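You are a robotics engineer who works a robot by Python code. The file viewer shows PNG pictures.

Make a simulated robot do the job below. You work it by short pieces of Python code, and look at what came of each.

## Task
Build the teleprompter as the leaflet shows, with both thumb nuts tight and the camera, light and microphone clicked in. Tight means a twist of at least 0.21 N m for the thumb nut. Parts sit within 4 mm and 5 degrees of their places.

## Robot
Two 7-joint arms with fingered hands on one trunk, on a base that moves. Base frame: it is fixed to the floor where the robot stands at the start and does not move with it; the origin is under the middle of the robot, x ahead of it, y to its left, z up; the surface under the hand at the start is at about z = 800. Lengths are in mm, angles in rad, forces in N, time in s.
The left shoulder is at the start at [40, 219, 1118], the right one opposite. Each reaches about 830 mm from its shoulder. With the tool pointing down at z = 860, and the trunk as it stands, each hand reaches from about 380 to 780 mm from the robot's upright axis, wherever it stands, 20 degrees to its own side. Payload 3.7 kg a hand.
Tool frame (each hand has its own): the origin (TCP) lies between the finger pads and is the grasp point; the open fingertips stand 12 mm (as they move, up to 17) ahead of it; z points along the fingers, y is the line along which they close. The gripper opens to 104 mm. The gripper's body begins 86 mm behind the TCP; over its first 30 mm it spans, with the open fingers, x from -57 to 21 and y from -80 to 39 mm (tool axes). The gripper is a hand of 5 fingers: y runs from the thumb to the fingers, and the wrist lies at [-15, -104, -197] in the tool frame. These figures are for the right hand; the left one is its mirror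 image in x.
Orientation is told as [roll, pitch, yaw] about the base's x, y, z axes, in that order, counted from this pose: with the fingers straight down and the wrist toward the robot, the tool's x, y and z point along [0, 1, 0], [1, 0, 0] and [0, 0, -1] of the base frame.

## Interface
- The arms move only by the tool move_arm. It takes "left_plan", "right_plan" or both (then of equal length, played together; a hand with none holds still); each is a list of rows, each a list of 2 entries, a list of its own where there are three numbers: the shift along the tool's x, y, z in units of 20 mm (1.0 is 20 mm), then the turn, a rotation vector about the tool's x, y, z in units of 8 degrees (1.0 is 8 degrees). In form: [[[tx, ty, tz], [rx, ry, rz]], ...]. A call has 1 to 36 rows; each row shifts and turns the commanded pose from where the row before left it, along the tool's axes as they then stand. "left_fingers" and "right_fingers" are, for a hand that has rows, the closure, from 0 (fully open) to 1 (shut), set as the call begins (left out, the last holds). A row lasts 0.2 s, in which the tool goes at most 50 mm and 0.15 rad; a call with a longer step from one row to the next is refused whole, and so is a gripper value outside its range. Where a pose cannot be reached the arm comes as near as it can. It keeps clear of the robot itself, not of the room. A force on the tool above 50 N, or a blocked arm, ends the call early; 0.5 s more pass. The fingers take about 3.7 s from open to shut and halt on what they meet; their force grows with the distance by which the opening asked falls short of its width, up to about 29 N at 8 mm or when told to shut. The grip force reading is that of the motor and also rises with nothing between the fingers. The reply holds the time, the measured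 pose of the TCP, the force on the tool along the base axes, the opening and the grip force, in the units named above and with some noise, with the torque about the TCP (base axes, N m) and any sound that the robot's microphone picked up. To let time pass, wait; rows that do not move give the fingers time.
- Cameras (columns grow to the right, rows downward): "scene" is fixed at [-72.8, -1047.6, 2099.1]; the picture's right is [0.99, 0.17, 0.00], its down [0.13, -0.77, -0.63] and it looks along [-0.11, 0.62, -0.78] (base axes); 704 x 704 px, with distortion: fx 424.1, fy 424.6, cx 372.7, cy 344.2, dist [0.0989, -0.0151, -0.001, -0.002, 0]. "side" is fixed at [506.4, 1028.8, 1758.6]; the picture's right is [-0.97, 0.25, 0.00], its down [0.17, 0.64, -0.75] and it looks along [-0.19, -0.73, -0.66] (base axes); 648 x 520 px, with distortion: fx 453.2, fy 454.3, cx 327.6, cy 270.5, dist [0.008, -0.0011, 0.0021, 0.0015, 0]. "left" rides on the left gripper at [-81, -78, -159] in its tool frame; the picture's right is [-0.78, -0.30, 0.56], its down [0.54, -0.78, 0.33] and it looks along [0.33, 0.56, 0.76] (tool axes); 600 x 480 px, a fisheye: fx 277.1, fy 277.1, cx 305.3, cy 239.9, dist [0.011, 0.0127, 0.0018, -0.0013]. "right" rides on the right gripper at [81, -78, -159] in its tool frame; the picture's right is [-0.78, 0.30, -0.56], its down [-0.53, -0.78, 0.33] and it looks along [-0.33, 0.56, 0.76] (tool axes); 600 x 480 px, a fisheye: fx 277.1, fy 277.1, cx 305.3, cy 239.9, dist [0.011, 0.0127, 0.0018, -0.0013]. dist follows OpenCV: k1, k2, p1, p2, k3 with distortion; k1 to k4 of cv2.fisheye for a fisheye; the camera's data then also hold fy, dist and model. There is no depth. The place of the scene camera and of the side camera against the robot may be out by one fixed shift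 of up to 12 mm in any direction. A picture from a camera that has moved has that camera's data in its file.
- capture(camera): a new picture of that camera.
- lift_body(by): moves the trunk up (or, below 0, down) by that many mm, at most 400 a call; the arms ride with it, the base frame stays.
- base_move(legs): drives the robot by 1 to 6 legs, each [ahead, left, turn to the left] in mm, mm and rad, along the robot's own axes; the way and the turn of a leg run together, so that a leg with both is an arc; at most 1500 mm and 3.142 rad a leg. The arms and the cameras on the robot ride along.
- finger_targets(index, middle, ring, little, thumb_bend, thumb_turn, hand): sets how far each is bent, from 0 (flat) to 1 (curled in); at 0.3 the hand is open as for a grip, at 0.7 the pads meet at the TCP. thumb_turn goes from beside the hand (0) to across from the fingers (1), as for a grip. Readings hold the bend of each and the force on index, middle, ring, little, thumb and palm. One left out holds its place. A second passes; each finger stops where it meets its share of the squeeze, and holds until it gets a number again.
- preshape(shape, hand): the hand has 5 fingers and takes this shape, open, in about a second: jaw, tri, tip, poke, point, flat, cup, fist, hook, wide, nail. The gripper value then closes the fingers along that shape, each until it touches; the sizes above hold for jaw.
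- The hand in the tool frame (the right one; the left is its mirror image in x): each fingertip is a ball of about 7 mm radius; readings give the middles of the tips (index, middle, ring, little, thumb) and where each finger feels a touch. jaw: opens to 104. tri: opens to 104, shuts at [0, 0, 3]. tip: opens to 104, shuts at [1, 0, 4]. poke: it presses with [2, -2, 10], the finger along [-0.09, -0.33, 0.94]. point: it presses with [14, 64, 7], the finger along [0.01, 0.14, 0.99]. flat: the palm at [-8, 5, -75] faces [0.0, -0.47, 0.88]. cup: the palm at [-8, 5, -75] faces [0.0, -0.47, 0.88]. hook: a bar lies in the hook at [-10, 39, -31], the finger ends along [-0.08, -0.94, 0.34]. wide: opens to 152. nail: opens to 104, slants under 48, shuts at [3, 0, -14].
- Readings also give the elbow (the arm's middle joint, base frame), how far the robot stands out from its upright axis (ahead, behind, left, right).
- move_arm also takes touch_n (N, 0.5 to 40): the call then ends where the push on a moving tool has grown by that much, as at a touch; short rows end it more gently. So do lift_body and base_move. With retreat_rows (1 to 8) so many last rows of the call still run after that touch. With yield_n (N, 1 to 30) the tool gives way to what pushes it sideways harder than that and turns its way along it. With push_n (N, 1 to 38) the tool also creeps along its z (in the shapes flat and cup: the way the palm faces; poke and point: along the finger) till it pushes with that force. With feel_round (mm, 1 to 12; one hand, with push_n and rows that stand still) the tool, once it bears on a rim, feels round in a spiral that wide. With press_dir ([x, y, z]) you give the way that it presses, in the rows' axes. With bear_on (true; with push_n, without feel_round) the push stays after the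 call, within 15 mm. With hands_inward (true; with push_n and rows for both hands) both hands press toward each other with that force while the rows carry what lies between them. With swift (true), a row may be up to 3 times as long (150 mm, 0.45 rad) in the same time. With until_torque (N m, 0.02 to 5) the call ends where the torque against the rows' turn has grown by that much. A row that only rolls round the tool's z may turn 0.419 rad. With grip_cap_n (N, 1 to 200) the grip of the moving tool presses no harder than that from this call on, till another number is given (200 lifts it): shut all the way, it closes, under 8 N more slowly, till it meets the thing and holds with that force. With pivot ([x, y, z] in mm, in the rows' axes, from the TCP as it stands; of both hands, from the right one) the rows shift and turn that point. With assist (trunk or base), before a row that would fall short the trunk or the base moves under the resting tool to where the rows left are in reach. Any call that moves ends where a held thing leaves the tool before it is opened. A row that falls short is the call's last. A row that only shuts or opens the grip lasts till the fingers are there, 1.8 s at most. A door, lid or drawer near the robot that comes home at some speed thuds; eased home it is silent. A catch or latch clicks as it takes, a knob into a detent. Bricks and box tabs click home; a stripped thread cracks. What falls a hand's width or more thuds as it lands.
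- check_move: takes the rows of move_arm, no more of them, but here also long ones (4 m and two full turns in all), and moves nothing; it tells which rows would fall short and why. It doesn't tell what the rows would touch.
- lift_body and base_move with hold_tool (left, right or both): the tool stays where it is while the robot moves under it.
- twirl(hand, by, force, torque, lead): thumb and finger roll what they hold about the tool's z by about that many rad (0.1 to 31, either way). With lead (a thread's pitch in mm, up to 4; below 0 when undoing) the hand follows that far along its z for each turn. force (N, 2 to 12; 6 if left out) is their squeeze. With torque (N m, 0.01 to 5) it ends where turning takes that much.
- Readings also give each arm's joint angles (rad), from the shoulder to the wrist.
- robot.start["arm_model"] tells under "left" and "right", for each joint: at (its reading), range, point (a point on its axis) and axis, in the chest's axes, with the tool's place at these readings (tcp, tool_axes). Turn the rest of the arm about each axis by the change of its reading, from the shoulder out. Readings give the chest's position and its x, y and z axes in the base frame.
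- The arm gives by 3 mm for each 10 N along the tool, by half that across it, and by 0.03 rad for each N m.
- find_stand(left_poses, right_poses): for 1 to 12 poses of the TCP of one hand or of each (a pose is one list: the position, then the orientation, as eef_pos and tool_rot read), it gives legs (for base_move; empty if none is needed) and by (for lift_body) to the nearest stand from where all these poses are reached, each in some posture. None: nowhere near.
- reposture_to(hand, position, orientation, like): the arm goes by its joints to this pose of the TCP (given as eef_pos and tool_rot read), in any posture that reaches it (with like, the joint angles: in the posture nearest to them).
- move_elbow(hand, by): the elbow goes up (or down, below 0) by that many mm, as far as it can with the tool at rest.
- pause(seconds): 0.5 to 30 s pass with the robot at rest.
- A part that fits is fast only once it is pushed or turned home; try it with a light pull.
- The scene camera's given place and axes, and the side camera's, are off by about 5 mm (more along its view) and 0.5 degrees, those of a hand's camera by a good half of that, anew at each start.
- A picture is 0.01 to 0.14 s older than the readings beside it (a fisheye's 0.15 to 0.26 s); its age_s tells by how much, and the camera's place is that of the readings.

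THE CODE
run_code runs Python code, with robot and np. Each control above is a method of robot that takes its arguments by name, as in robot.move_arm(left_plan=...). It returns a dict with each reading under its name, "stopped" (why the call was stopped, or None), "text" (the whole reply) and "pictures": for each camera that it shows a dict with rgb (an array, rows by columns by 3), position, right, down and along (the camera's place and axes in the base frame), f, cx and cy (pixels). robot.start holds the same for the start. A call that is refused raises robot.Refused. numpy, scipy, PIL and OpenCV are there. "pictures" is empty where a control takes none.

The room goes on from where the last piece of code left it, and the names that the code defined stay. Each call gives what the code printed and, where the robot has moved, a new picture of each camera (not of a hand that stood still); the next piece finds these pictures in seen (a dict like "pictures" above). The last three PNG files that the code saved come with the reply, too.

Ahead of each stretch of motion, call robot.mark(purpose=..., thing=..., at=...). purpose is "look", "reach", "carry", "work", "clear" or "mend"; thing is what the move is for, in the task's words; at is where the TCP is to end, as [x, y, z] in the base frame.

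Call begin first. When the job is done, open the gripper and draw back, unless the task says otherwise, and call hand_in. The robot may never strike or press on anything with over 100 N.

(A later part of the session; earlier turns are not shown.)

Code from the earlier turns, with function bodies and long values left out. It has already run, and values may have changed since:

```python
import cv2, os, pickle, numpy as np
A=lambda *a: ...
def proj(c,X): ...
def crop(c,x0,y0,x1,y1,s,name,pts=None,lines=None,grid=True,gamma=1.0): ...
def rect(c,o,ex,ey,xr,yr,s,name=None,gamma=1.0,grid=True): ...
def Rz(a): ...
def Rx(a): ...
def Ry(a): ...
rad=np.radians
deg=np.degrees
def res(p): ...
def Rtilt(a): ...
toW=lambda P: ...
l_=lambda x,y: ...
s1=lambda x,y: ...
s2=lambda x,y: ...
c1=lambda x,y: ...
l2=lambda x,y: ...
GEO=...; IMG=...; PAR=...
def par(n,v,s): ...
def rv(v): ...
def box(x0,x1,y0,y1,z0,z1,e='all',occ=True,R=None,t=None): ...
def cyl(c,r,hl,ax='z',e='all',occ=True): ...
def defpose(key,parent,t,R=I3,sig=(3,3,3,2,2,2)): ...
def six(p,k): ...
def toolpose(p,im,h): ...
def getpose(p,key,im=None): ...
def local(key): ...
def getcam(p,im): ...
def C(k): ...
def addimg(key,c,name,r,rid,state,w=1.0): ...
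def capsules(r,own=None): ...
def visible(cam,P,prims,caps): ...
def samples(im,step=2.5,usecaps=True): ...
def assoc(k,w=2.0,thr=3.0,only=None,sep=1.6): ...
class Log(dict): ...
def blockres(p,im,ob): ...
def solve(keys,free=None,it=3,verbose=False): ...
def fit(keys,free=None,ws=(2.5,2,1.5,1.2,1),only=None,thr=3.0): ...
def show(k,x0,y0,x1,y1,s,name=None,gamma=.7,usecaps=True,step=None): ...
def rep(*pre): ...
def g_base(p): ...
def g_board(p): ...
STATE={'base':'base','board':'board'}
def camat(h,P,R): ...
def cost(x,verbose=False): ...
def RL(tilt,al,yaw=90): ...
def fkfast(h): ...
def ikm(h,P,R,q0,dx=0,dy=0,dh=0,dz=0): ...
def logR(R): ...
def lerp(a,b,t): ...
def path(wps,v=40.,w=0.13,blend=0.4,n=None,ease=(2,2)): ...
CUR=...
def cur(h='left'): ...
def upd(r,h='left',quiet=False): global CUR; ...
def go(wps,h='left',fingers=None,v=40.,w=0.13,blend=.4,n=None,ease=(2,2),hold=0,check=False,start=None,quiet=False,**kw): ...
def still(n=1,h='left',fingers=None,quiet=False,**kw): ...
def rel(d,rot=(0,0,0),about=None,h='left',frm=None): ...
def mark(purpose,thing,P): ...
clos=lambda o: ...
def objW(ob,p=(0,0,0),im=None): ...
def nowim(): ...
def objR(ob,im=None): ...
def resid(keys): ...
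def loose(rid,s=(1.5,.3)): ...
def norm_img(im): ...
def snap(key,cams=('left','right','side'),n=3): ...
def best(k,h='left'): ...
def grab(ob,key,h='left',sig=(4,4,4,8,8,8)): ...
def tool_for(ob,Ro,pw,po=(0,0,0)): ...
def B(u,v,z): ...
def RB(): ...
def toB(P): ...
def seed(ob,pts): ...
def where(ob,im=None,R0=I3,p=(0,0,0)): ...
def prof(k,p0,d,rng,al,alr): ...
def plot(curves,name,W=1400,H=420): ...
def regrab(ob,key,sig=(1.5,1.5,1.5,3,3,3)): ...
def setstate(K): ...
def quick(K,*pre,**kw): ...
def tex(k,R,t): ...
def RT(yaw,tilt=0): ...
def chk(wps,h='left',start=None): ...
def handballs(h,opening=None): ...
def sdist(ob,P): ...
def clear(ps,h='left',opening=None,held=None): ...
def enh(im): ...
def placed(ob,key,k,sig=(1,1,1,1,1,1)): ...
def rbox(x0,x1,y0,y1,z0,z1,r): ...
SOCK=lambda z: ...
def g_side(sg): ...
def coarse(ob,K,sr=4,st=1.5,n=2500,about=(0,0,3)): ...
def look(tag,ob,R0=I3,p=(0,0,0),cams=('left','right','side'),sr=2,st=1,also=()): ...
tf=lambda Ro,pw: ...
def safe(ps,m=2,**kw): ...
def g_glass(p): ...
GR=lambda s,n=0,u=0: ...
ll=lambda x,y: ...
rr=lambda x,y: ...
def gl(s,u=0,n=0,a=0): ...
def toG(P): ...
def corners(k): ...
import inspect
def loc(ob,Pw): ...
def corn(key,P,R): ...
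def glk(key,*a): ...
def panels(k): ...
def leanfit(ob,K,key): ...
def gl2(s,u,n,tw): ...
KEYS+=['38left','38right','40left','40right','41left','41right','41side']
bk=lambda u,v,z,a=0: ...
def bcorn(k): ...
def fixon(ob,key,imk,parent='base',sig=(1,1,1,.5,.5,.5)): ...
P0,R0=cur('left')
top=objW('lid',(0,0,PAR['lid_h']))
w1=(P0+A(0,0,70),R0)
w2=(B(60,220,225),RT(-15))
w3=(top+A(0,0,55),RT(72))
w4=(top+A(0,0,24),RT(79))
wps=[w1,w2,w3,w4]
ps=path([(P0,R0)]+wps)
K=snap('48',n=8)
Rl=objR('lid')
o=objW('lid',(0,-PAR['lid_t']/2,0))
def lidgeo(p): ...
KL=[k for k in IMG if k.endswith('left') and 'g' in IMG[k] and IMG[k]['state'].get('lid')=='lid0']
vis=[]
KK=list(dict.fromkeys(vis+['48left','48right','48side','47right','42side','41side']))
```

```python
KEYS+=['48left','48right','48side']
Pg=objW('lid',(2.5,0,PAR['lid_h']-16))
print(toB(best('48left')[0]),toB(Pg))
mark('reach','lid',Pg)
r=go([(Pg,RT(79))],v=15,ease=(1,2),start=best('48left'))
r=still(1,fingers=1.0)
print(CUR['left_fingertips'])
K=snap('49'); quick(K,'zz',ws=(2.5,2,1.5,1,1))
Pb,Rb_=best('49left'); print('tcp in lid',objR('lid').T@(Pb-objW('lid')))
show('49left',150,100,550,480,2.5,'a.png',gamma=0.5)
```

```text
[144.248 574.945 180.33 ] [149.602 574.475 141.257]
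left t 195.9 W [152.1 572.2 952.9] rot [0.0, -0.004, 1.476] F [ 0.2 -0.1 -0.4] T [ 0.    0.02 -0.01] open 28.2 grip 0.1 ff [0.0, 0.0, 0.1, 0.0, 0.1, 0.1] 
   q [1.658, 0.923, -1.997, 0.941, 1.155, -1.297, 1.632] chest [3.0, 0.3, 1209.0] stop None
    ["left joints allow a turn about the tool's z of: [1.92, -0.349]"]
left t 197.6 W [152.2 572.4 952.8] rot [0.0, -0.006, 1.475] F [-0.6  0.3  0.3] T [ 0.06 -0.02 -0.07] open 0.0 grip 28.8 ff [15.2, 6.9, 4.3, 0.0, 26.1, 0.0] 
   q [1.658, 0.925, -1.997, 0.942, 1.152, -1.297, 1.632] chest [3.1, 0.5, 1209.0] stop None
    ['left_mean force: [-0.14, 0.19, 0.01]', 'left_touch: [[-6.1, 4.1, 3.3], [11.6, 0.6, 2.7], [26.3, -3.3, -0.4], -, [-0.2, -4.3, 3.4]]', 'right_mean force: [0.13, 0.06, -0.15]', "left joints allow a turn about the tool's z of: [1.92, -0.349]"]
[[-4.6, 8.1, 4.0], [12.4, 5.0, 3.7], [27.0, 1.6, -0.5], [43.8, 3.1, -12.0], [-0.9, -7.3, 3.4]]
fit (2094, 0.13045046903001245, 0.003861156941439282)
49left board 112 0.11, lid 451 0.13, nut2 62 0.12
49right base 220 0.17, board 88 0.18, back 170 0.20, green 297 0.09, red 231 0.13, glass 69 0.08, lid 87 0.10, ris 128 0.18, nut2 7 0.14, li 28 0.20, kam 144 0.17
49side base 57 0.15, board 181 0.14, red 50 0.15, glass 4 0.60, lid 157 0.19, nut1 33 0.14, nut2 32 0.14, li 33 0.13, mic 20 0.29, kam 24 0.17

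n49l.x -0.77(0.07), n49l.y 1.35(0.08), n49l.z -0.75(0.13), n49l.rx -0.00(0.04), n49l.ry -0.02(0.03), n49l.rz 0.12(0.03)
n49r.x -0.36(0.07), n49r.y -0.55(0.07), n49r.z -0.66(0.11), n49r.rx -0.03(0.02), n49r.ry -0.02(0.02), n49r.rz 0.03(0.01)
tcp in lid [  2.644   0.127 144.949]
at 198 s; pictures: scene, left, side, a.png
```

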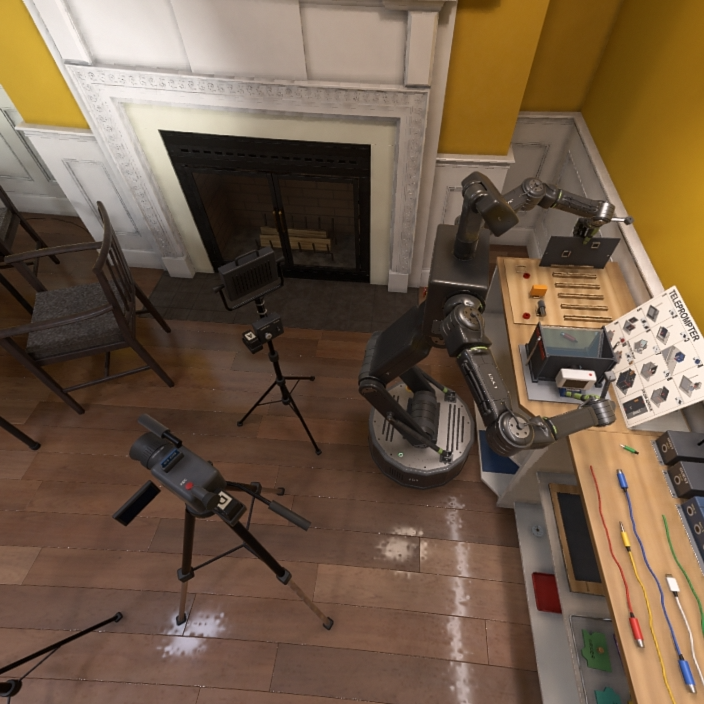

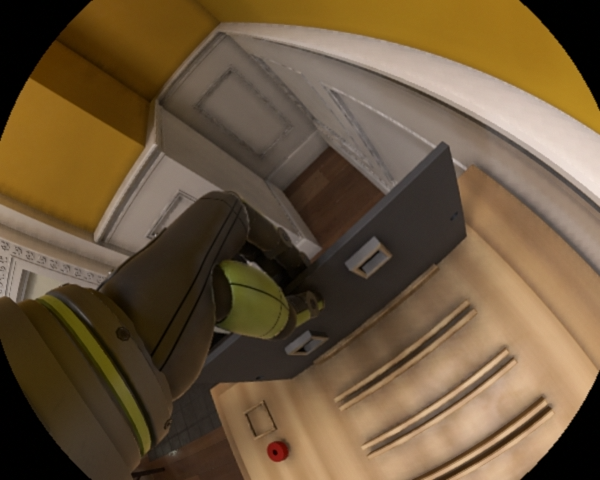

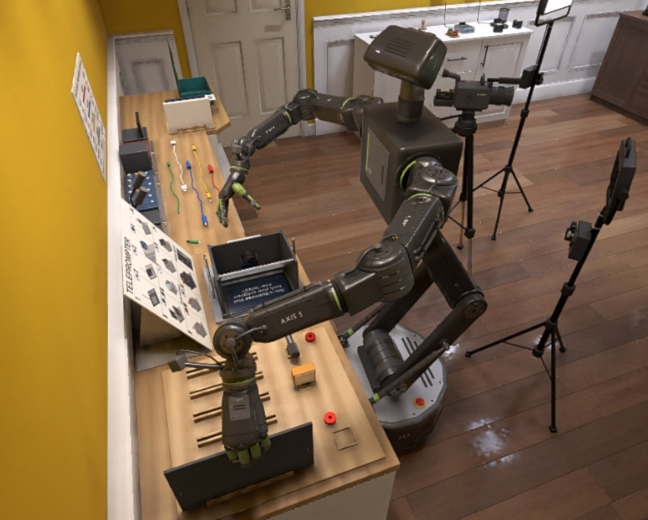

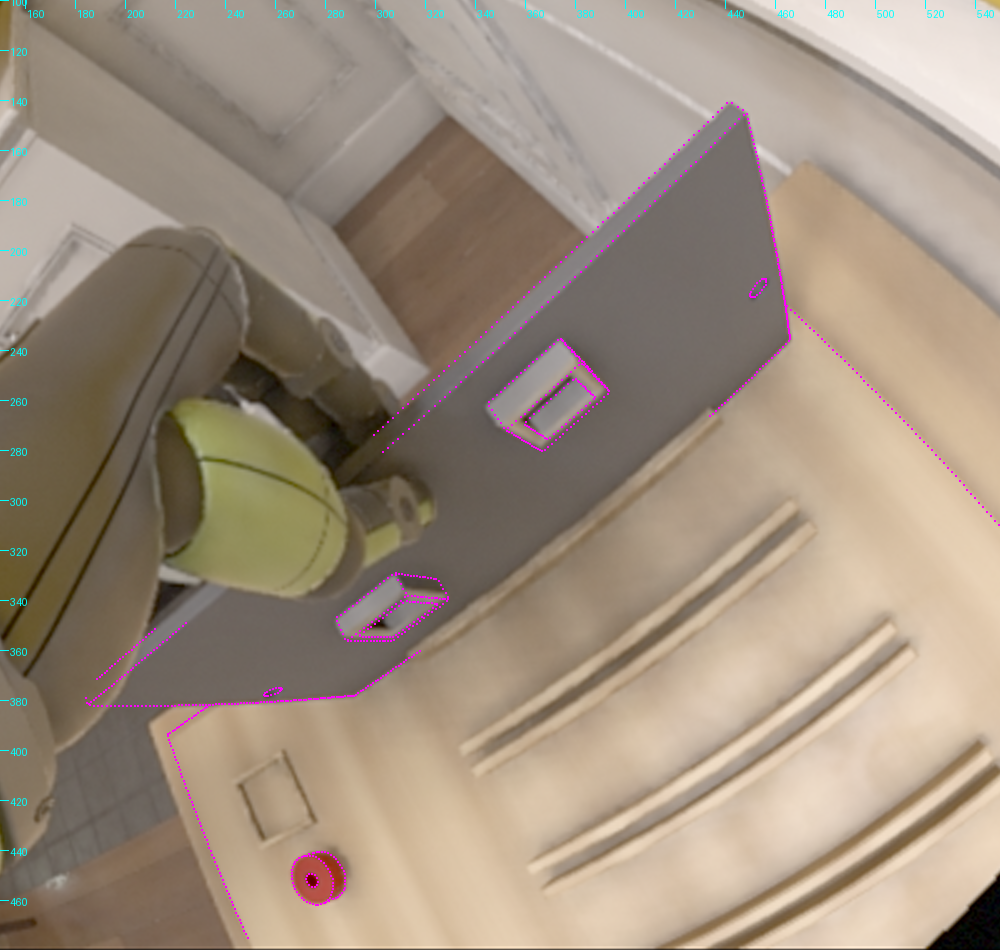

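```python
def grab2(ob,key,imk,h='left',sig=(4,4,4,8,8,8)):
    Ro,to=getpose(PAR,STATE[ob],IMG[imk]); P,R=best(imk,h); defpose(key,h,R.T@(to-P),R.T@Ro,sig); STATE[ob]=key
grab2('lid','lid_h0','49left')
P0,R0=cur('left')
w1=(P0+A(0,0,42),R0); w2=(B(100,430,195),RT(79,60)); w3=(B(20,240,215),RT(79,98)); w4=(B(2,75,185),RT(79,102)); w5=(B(2,75,160),RT(79,95)); w6=(B(2,120,140),RT(79,100))
ps=path([(P0,R0),w1,w2,w3,w4]); print(len(ps)); clear(ps[3:],held='lid')
print(chk([w1,w2,w3,w4,w5,w6]))
q=A(CUR['left_joint angles'])
for P,R in ps[::2]+[w4,w5,w6]:
    q,m=ikm('left',P,R,q,dz=90); print(toB(P).round(0),q.round(2),round(m,2))
```

```text
21
hand clearance: glass 13.2@17 of 18
lid clearance: base 34.7@17, board 37.7@0, green 35.1@17, red 34.3@17, glass 39.8@17, nut2 54.1@1, li 23.9@4, leaf 56.5@9 of 18
every row is in reach
True
[150. 574. 154.] [ 1.63  0.93 -1.88  0.93  1.09 -1.35  1.59] 0.66
[144. 555. 185.] [ 1.69  0.97 -1.82  0.97  1.2  -1.42  1.52] 0.59
[132. 521. 188.] [ 1.73  1.02 -1.82  0.98  1.44 -1.42  1.47] 0.59
[120. 486. 191.] [ 1.73  1.07 -1.81  0.99  1.69 -1.41  1.42] 0.59
[107. 451. 193.] [ 1.68  1.12 -1.77  1.01  1.92 -1.4   1.38] 0.6
[ 87. 401. 198.] [ 1.55  1.2  -1.63  1.14  2.1  -1.37  1.41] 0.63
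[ 60. 334. 205.] [ 1.13  1.26 -1.17  1.36  2.18 -1.31  1.51] 0.68
[ 32. 263. 211.] [ 0.63  1.21 -0.66  1.57  2.21 -1.2   1.61] 0.65
[ 15. 188. 205.] [ 0.52  1.12 -0.62  1.73  2.18 -1.03  1.7 ] 0.69
[  6. 113. 192.] [ 0.57  0.99 -0.73  1.82  2.02 -0.87  1.84] 0.69
[  2.  75. 185.] [ 0.59  0.92 -0.8   1.84  1.93 -0.8   1.91] 0.67
[  2.  75. 185.] [ 0.59  0.92 -0.8   1.84  1.93 -0.8   1.91] 0.67
[  2.  75. 160.] [ 0.61  0.9  -0.83  1.85  1.77 -0.85  2.02] 0.67
[  2. 120. 140.] [ 0.5   0.97 -0.78  1.75  2.05 -0.84  1.69] 0.77
at 198 s; pictures: scene, side
```

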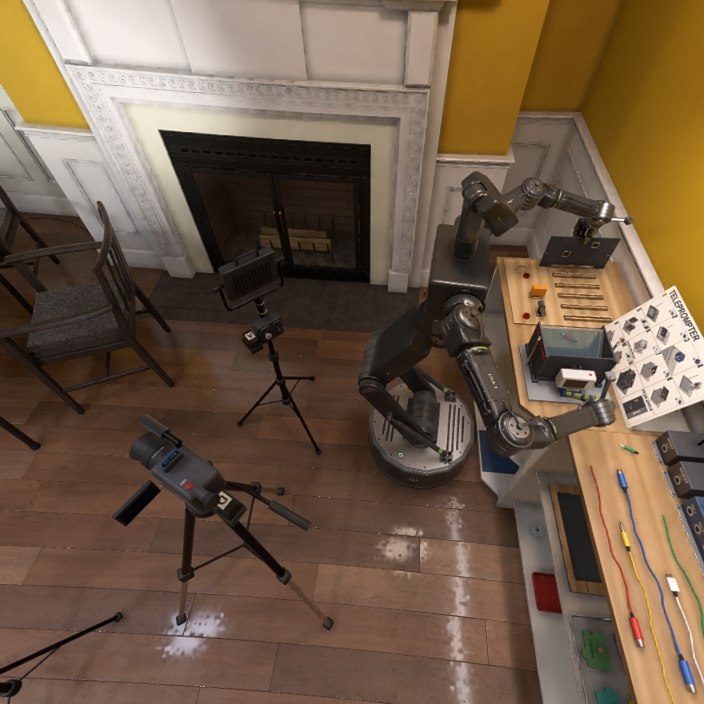

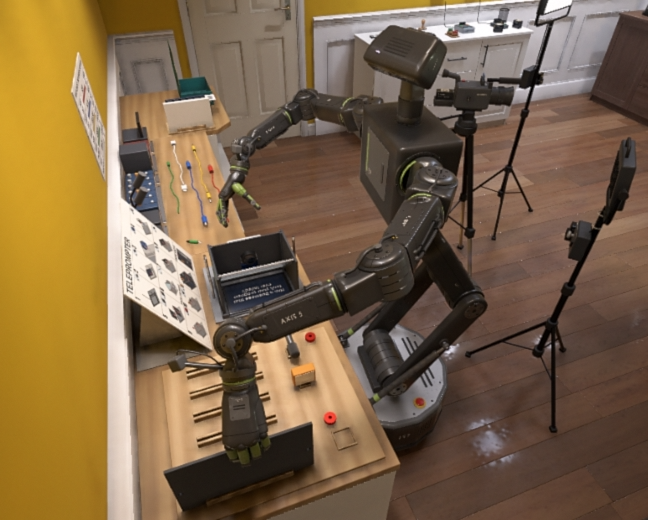

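```python
w2=(B(130,430,197),RT(79,70))
mark('carry','lid',B(2,75,160))
r=go([w1,w2],v=25,w=0.11,ease=(3,3),hold=2)
print(CUR['left_mean force'],CUR['left_fingertips'])
RL=Rx(-np.pi/2)
K=look('50','lid',RL,(0,0,72.5),sr=5,st=1.5)
def ingrip(ob='lid',k0='lid_h0'):
    R,t=local(STATE[ob]); print('tcp in obj',(-R.T@t).round(1),'rot in tool',deg(logR(R@local(k0)[0].T)).round(1))
ingrip()
show('50left',0,0,600,480,2,'a.png',gamma=0.6); show('50right',0,50,200,300,4,'b.png',gamma=0.55)
```

```text
left t 202.2 W [ 132.5  428.2 1009.1] rot [-0.486, 1.179, 1.151] F [-0.8  0.2 -2.1] T [ 0.19 -0.01 -0.01] open 0.0 grip 28.9 ff [19.4, 8.7, 2.4, 0.0, 28.0, 0.0] 
   q [1.443, 0.977, -1.463, 0.62, 2.124, -1.553, 1.166] chest [2.8, 0.6, 1212.1] stop None
    ['left_mean force: [0.17, -0.07, -2.83]', 'left_touch: [[-5.8, 3.9, 5.3], [10.1, 0.8, 4.3], [25.9, -3.0, -0.3], -, [0.2, -4.2, 2.1]]', 'right_mean force: [-0.09, -0.28, -0.08]', "left joints allow a turn about the tool's z of: [1.745, -0.175]"]
[0.17, -0.07, -2.83] [[-5.2, 7.2, 4.2], [11.1, 5.5, 2.7], [26.9, 2.2, -1.8], [43.2, 2.2, -12.9], [-1.1, -9.1, 2.8]]
fit (2017, 0.17144468719822328, 0.1969855086114445)
coarse [-0.5  0.2  0.5 -9.6  2.5  1. ] 204 342
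fit (2781, 0.17683384895621906, 0.08962343171602802)
50left base 240 0.25, board 188 0.45, green 82 0.19, red 22 0.06, glass 109 0.72, lid 467 0.19
50right base 216 0.16, board 110 0.16, back 169 0.19, green 294 0.10, red 229 0.12, glass 69 0.09, lid 210 0.13, ris 128 0.18, nut2 6 0.12, li 28 0.15, kam 144 0.17
50side base 199 0.20, board 142 0.28, green 6 0.14, red 57 0.14, glass 135 0.47, lid 70 0.24, nut2 32 0.14, kam 23 0.18
lid_50.x 0.08(0.15), lid_50.y -0.71(0.12), lid_50.z -0.65(0.19), lid_50.rx -0.16(0.06), lid_50.ry -0.05(0.07), lid_50.rz 0.02(0.04)
n50l.x -0.11(0.15), n50l.y 0.48(0.27), n50l.z -1.17(0.18), n50l.rx 0.04(0.03), n50l.ry -0.05(0.03), n50l.rz 0.09(0.02)
n50r.x -0.35(0.07), n50r.y -0.50(0.07), n50r.z -0.62(0.12), n50r.rx 0.02(0.02), n50r.ry -0.02(0.02), n50r.rz 0.02(0.01)
lid at B [127.53 366.36 162.33] rot [29.81 -0.77 -0.58]
tcp in obj [  2.5   1.6 144.7] rot in tool [-9.8  2.5  1. ]
at 202 s; pictures: scene, left, side, a.png, b.png
```

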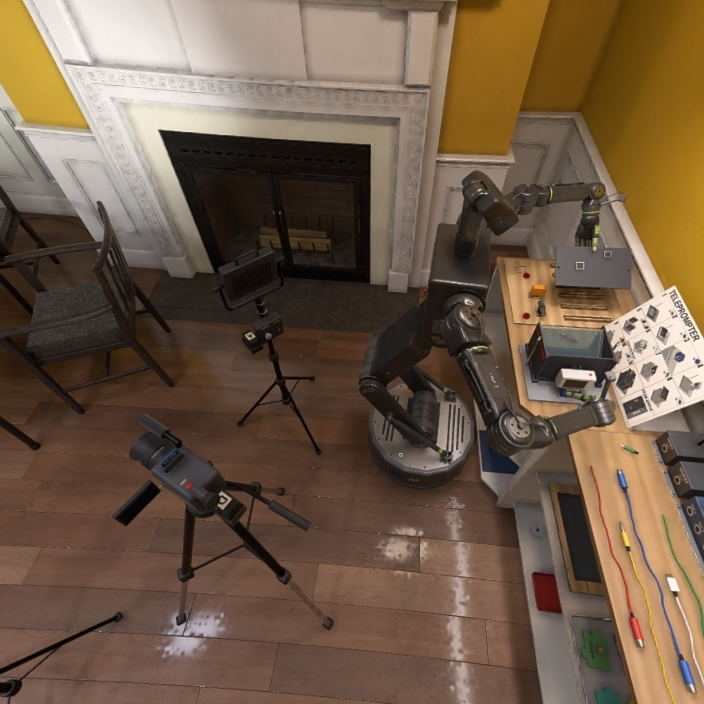

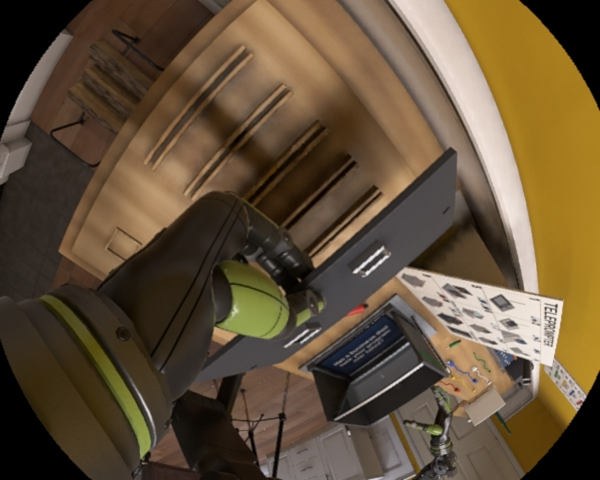

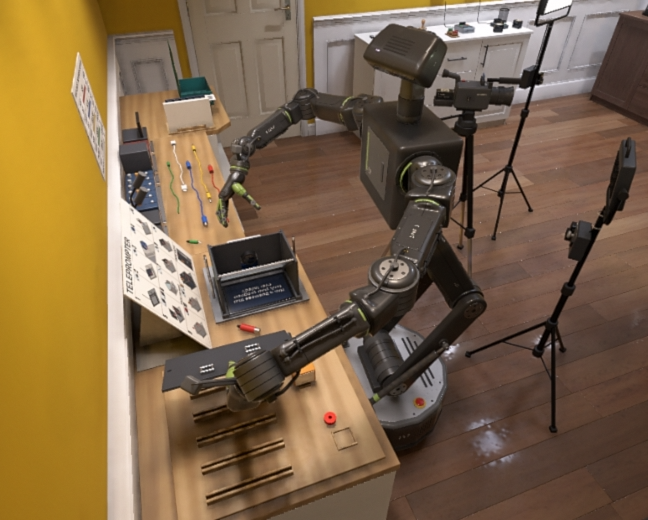

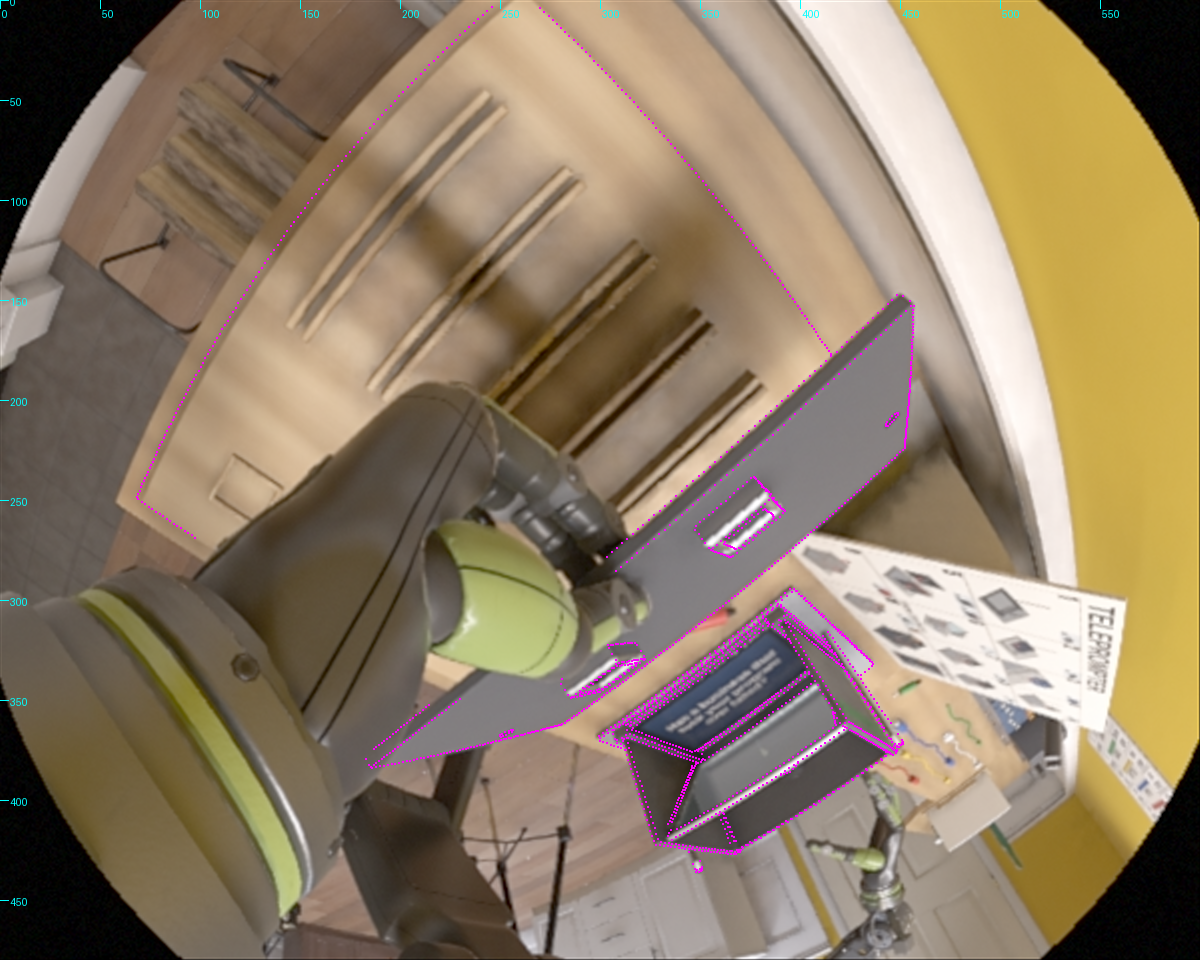

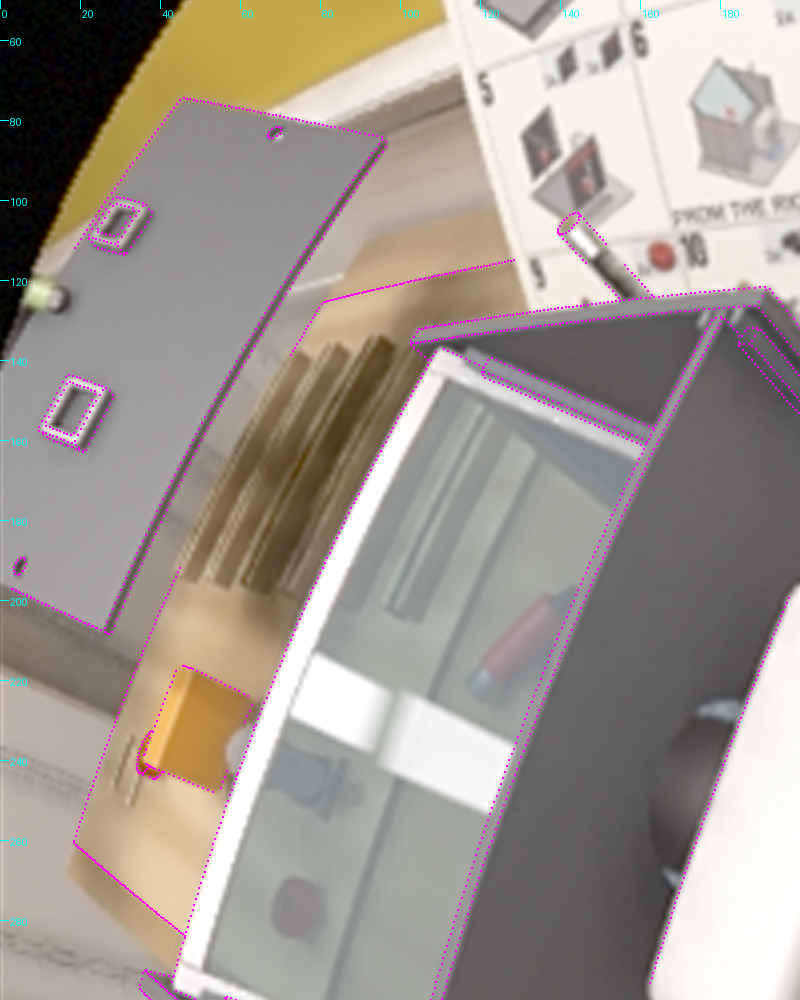

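```python
HZ=72.4
def ld(u,v,z,pitch=0,roll=0,yaw=0,x=0): return tool_for('lid',RB()@Rz(rad(yaw))@Ry(rad(roll))@Rx(rad(pitch))@RL,B(u,v,z),(x,PAR['lid_t']/2,HZ))
def holes(k):
    print('holes (underside) far',toB(objW('lid',(127.06,3,HZ),IMG[k])).round(1),'near',toB(objW('lid',(-127.06,3,HZ),IMG[k])).round(1))
wps=[ld(35,190,192,0),ld(0,25,192,-1.5),ld(0,0,175,-1.5)]
ps=path([cur('left')]+wps,v=28,w=0.09); safe(ps,held='lid',m=8); assert chk(wps)
r=go(wps,v=28,w=0.09,ease=(3,4),hold=3)
print(CUR['left_mean force'],CUR['left_fingertips'])
K=look('51','lid',RL,(0,3,HZ),sr=1.5,st=1); ingrip(); holes('51left')
show('51left',100,100,600,480,2.2,'a.png',gamma=0.6); show('51right',0,50,300,400,3,'b.png',gamma=0.55)
```

```text
hand clearance: red 59.8@15, glass 5.9@15 of 16
lid clearance: base 13.1@15, back 33.3@15, green 28.8@15, red 28.3@15, glass 31.3@15, leaf 37.8@4 of 16
Traceback (most recent call last):
  File "code98", line 6, in <module>
    ps=path([cur('left')]+wps,v=28,w=0.09); safe(ps,held='lid',m=8); assert chk(wps)
                                            ~~~~^^^^^^^^^^^^^^^^^^^
  File "code58", line 9, in safe
    assert not v or min(v)>m,'too close'
           ^^^^^^^^^^^^^^^^^
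AssertionError: too close
at 202 s; pictures: none, as the robot has not moved
```

```python
Pb,Rb_=best('49left')
rect(C('49left'),Pb+Rb_[:,0]*(-7),Rb_[:,1],Rb_[:,2],(-40,70),(-80,30),8,'a.png',gamma=0.4)
Pb,Rb_=best('50left')
rect(C('50left'),Pb+Rb_[:,0]*(-7),Rb_[:,1],Rb_[:,2],(-40,70),(-80,30),8,'b.png',gamma=0.4)
Pb,Rb_=best('44left')
rect(C('44left'),Pb+Rb_[:,0]*(-7),Rb_[:,1],Rb_[:,2],(-40,70),(-80,30),8,'c.png',gamma=0.4)
```

```text
at 202 s; pictures: a.png, b.png, c.png
```

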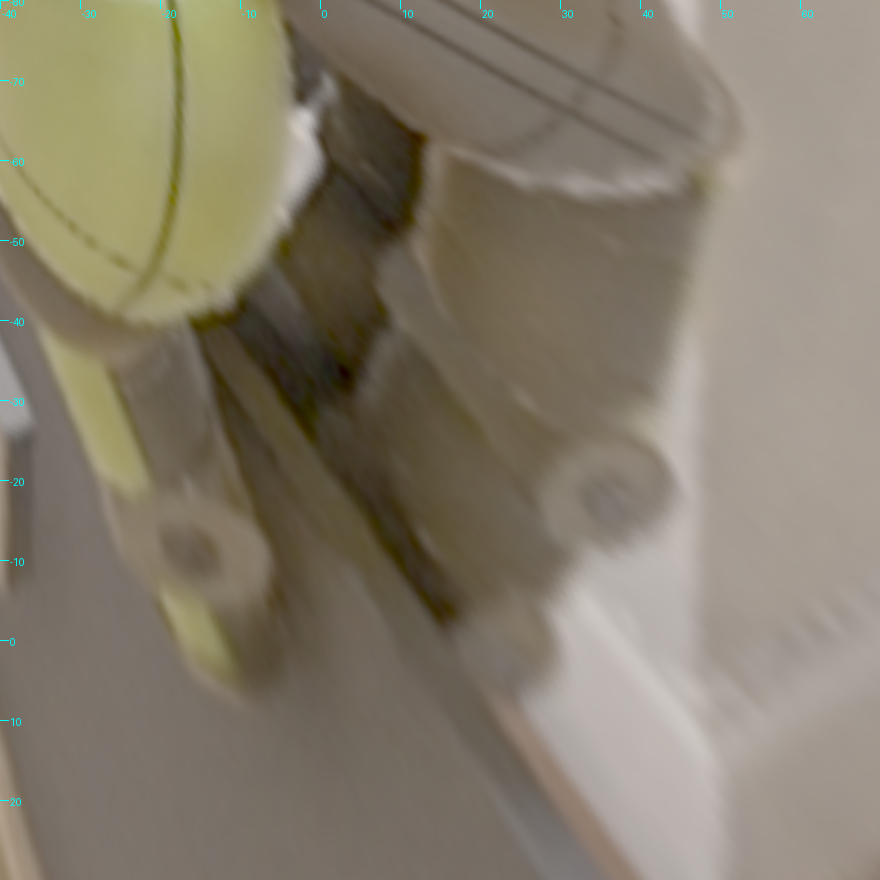

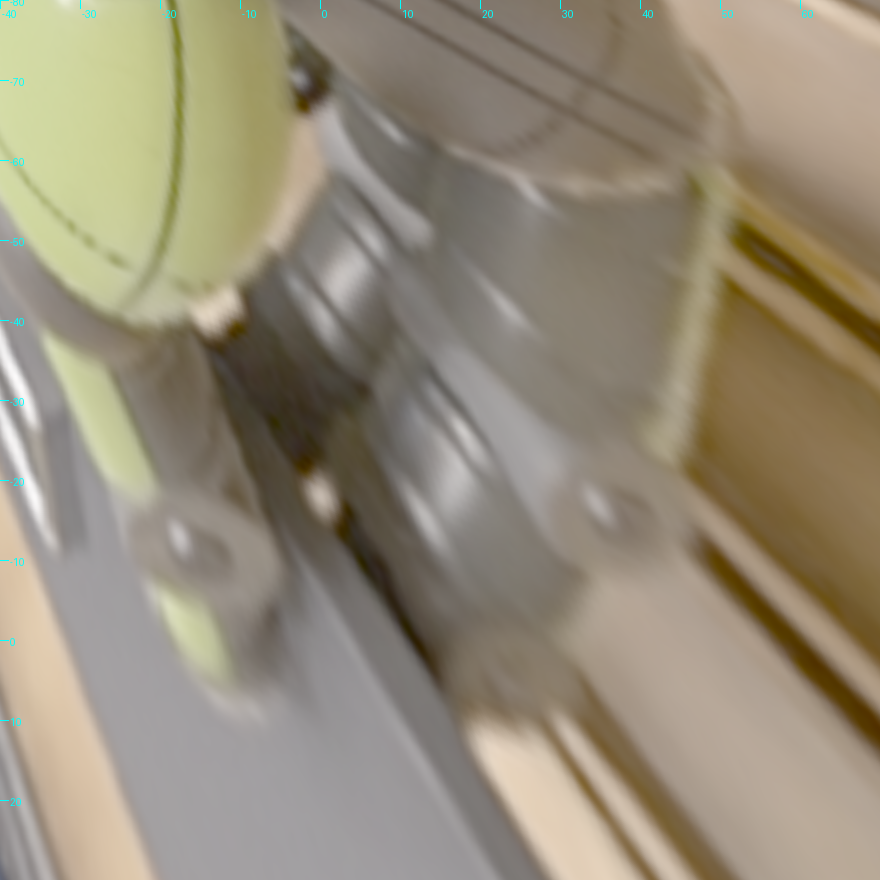

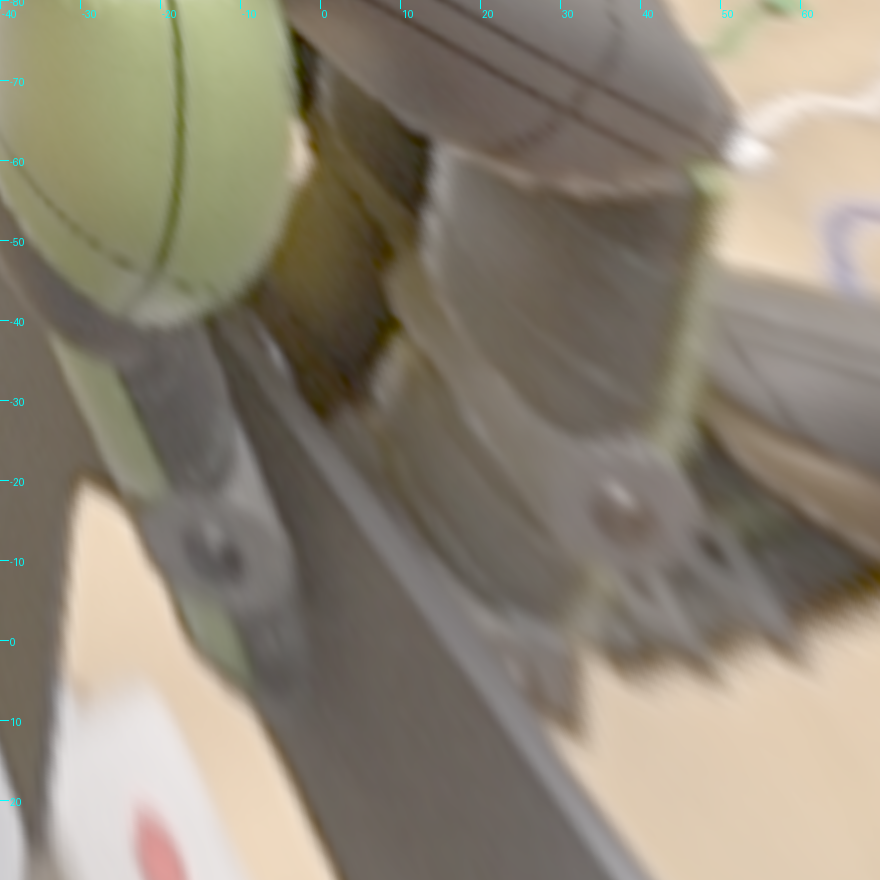

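```python
def handballs(h,opening=None):
    s=1 if h=='right' else -1; tp=A(CUR[h+'_fingertips'])*[s,1,1]
    if opening is not None:
        y=opening/2+7; tp=A([[6,y,4],[-11,y,4],[-28,y,0],[-42,y+2,-12],[0,-y,3]])
    kn=[(10,26,-72),(-10,28,-70),(-29,23,-74),(-46,16,-82)]; cs=[]
    for k,t in zip(kn,tp[:4]):
        m=(A(k)+t)/2+A(0,7,1); cs+=[(A(k),m,9.5),(m,t,7.5)]
    m=(A(3,-30,-100)+tp[4])/2+A(0,-12,0); cs+=[(A(3,-30,-100),m,15),(m,tp[4],7.5),(A(-17,0,-90),A(-15,-70,-160),40),(A(-15,-70,-160),A(-15,-137,-241),50),(A(81,-78,-159),A(40,-110,-200),28)]
    out=[]
    for a,b,r in cs:
        for t in np.linspace(0,1,int(np.linalg.norm(b-a)/r*2)+2): out.append([*((a+t*(b-a))*[s,1,1]),r])
    return A(out)
safe(ps,held='lid',m=7); assert chk(wps)
r=go(wps,v=28,w=0.09,ease=(3,4),hold=3)
print(CUR['left_mean force'],CUR['left_fingertips'])
K=look('51','lid',RL,(0,3,HZ),sr=1.5,st=1); ingrip(); holes('51left')
show('51left',100,100,600,480,2.2,'a.png',gamma=0.6); show('51right',0,50,300,400,3,'b.png',gamma=0.55)
```

```text
hand clearance: red 59.7@15, glass 10.2@15 of 16
lid clearance: base 13.1@15, back 33.3@15, green 28.8@15, red 28.3@15, glass 31.3@15, leaf 37.8@4 of 16
every row is in reach
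left t 206.5 W [  3.2  69.9 984.6] rot [-2.438, 1.313, -0.736] F [ 0.6  0.8 -0.7] T [ 0.22  0.02 -0.05] open 0.0 grip 29.3 ff [20.2, 11.4, 1.8, 0.1, 28.9, 0.1] 
   q [1.145, 1.042, -1.567, 1.845, 2.423, -0.487, 1.611] chest [2.3, -0.4, 1208.1] stop None
    ['left_mean force: [-0.09, 0.9, -1.57]', 'left_touch: [[-5.4, 1.9, 5.8], [11.8, 0.5, 3.6], [27.2, -2.2, 1.3], -, [0.8, -3.7, 2.0]]', 'right_mean force: [-0.2, 0.09, -0.23]', "left joints allow a turn about the tool's z of: [4.189, -1.92]"]
[-0.09, 0.9, -1.57] [[-5.2, 7.2, 4.2], [11.5, 4.4, 2.6], [28.0, 3.1, -0.5], [43.2, 2.2, -12.9], [0.2, -8.8, 3.2]]
fit (1841, 0.21795045103960803, 0.05569921349305911)
coarse [ 0.3  0.8  0.3 -1.2  0.1  1. ] 389 517
fit (2936, 0.23760265483669096, 0.02944955808330746)
51left base 443 0.48, board 81 0.75, green 187 0.19, glass 77 0.19, lid 422 0.33, nut1 72 0.14, mic 39 0.19
51right base 165 0.13, board 1 0.89, back 163 0.26, green 213 0.17, red 135 0.14, lid 499 0.26, ris 129 0.26, kam 143 0.15
51side base 103 0.34, board 238 0.15, green 8 0.06, red 8 0.27, glass 36 0.47, lid 167 0.13, nut1 33 0.13, nut2 32 0.12, li 33 0.16, mic 19 0.28
lid_51.x -0.07(0.13), lid_51.y -0.10(0.13), lid_51.z -0.07(0.17), lid_51.rx -0.29(0.05), lid_51.ry -0.25(0.06), lid_51.rz 0.14(0.03)
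n51l.x -0.09(0.07), n51l.y 0.53(0.10), n51l.z -0.62(0.07), n51l.rx -0.04(0.03), n51l.ry 0.09(0.03), n51l.rz 0.04(0.02)
n51r.x 0.09(0.10), n51r.y 0.25(0.08), n51r.z -0.13(0.15), n51r.rx -0.02(0.03), n51r.ry -0.05(0.03), n51r.rz 0.03(0.03)
lid at B [ -0.     0.05 171.74] rot [ 0.18 -0.62  0.78]
tcp in obj [  3.4   1.6 145. ] rot in tool [-11.3   2.2   2.1]
holes (underside) far [127.    1.8 173.1] near [-127.    -1.7  170.4]
at 207 s; pictures: scene, left, side, a.png, b.png
```

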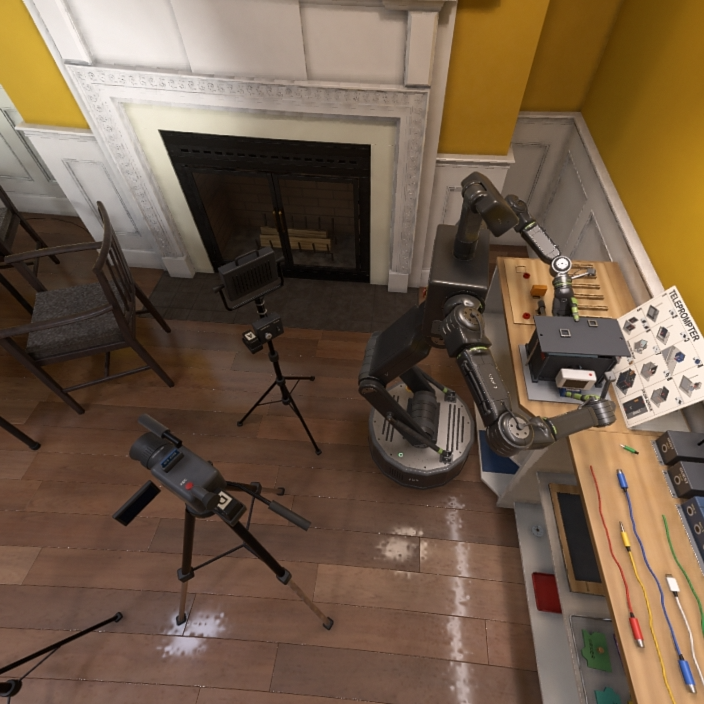

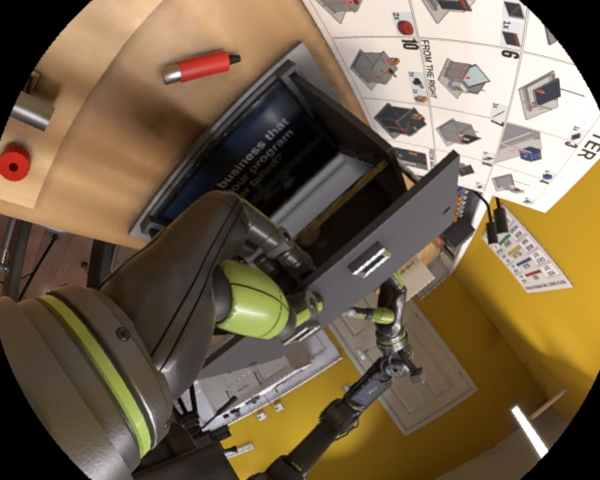

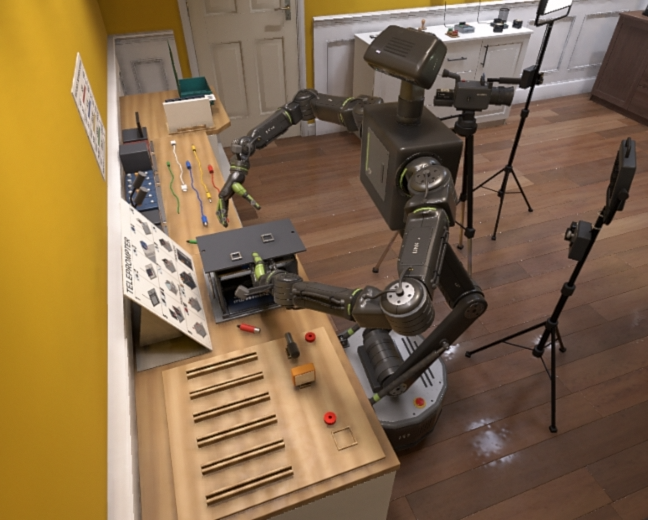

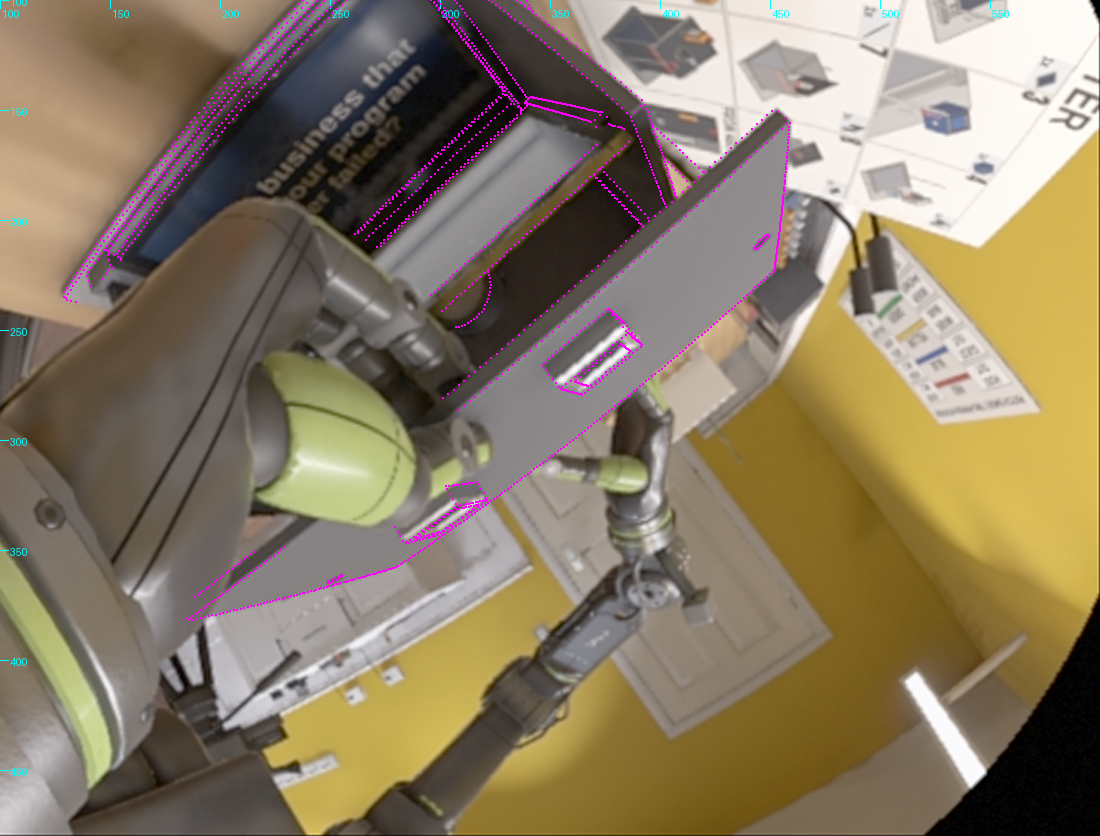

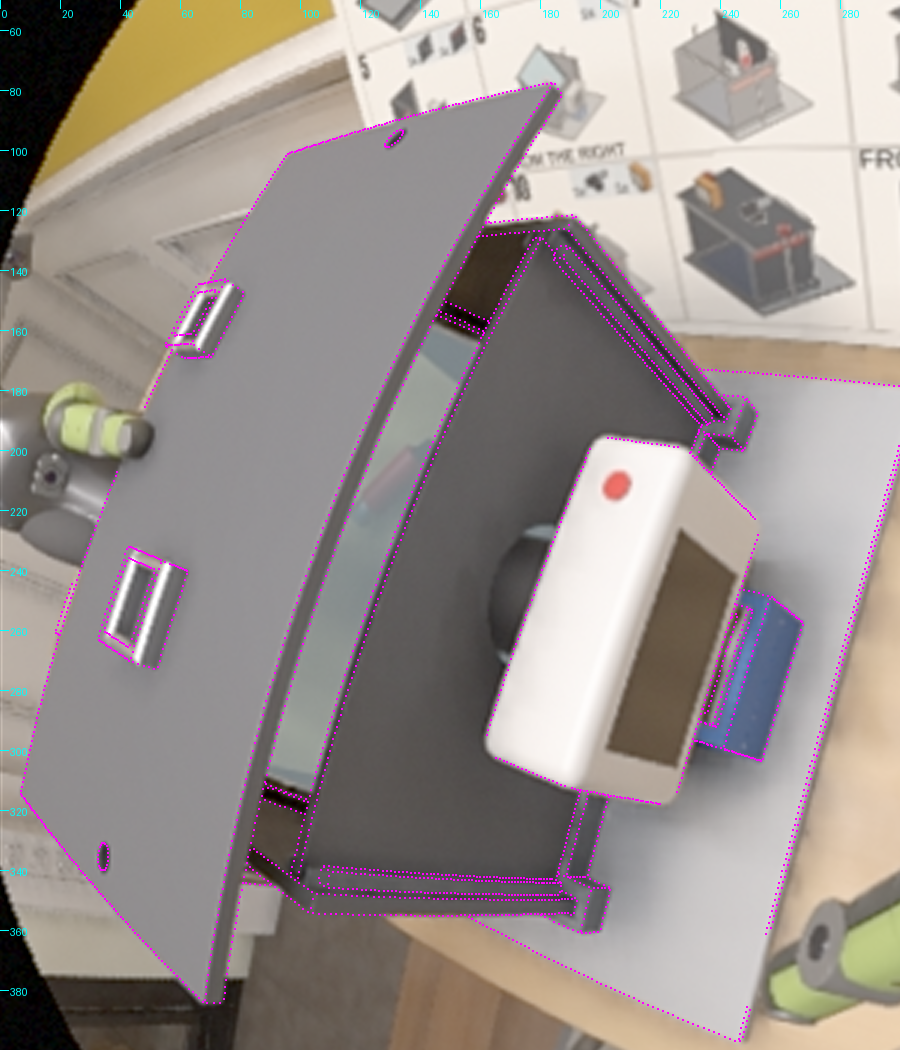

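```python
K=snap('52',('left','right','side','scene'),n=8)
KEYS+=['49left','50left','50right','50side','52left','52right','52side','45left','45right','46left']
import time; t0=time.time()
fit(KEYS,ws=(1.5,1.2,1)); print(time.time()-t0); resid(K[:3]); rep('lid_h','lid_w','lid_t','lid_l','lid_m','lid_s','lid_51','B_r','n52')
HZ=72.4; holes('52left'); where('lid','52left',RL,(0,3,HZ))
show('52right',110,80,200,130,11,'a.png',gamma=0.7); show('52right',0,300,90,390,11,'b.png',gamma=0.7); show('52left',280,20,480,260,4,'c.png',gamma=0.45)
```

```text
fit (85099, 0.151974834870049, 1.8324909114752652)
48.7591769695282
52left base 449 0.21, board 92 0.73, green 183 0.18, glass 78 0.13, lid 440 0.32, nut1 72 0.14, mic 39 0.23
52right base 165 0.15, board 1 1.07, back 164 0.21, green 215 0.15, red 129 0.16, lid 504 0.22, ris 130 0.21, kam 144 0.14
52side base 102 0.34, board 238 0.13, green 10 0.10, red 8 0.23, glass 40 0.29, lid 168 0.12, nut1 33 0.14, nut2 32 0.13, li 31 0.15, mic 19 0.29
lid_h 161.17(0.11), lid_hx 127.02(0.11), lid_hz 72.49(0.13), lid_hr 4.26(0.07), lid_h0.x 0.00(4.00), lid_h0.y 0.00(4.00), lid_h0.z 0.00(4.00), lid_h0.rx 0.00(8.00), lid_h0.ry 0.00(8.00), lid_h0.rz 0.00(8.00)
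lid_w 275.55(0.14)
lid_t 5.73(0.06)
lid_lx 50.15(0.07), lid_lz 130.82(0.13), lid_lo 13.22(0.04), lid_li 9.41(0.05)
lid_mx -50.05(0.10), lid_mz 80.87(0.17), lid_mo 15.31(0.06), lid_mi 11.88(0.15)
lid_sh 9.56(0.10)
lid_51.x -0.07(0.19), lid_51.y -0.07(0.19), lid_51.z -0.42(0.29), lid_51.rx -0.28(0.05), lid_51.ry -0.19(0.07), lid_51.rz 0.11(0.04)
B_ri 98.46(0.05), B_ro 118.08(0.06), B_rh 14.38(0.05), B_r0 -77.90(0.05), B_r1 95.83(0.07), B_rB 5.83(0.05), B_rS 3.88(0.05), B_ru 127.01(0.06), B_rr 3.80(0.01), B_rt 161.85(0.08), B_rr2 3.87(0.02)
n52l.x -0.08(0.19), n52l.y 0.13(0.25), n52l.z 0.10(0.27), n52l.rx 0.02(0.03), n52l.ry 0.03(0.03), n52l.rz -0.03(0.03), n52r.x 0.19(0.18), n52r.y 0.18(0.17), n52r.z 0.19(0.21), n52r.rx 0.00(0.04), n52r.ry -0.04(0.03), n52r.rz 0.03(0.03)
holes (underside) far [127.    1.5 173.5] near [-127.1   -1.4  170.6]
lid at B [ -0.02   0.04 172.06] rot [ 0.23 -0.65  0.66]
at 207 s; pictures: a.png, b.png, c.png
```

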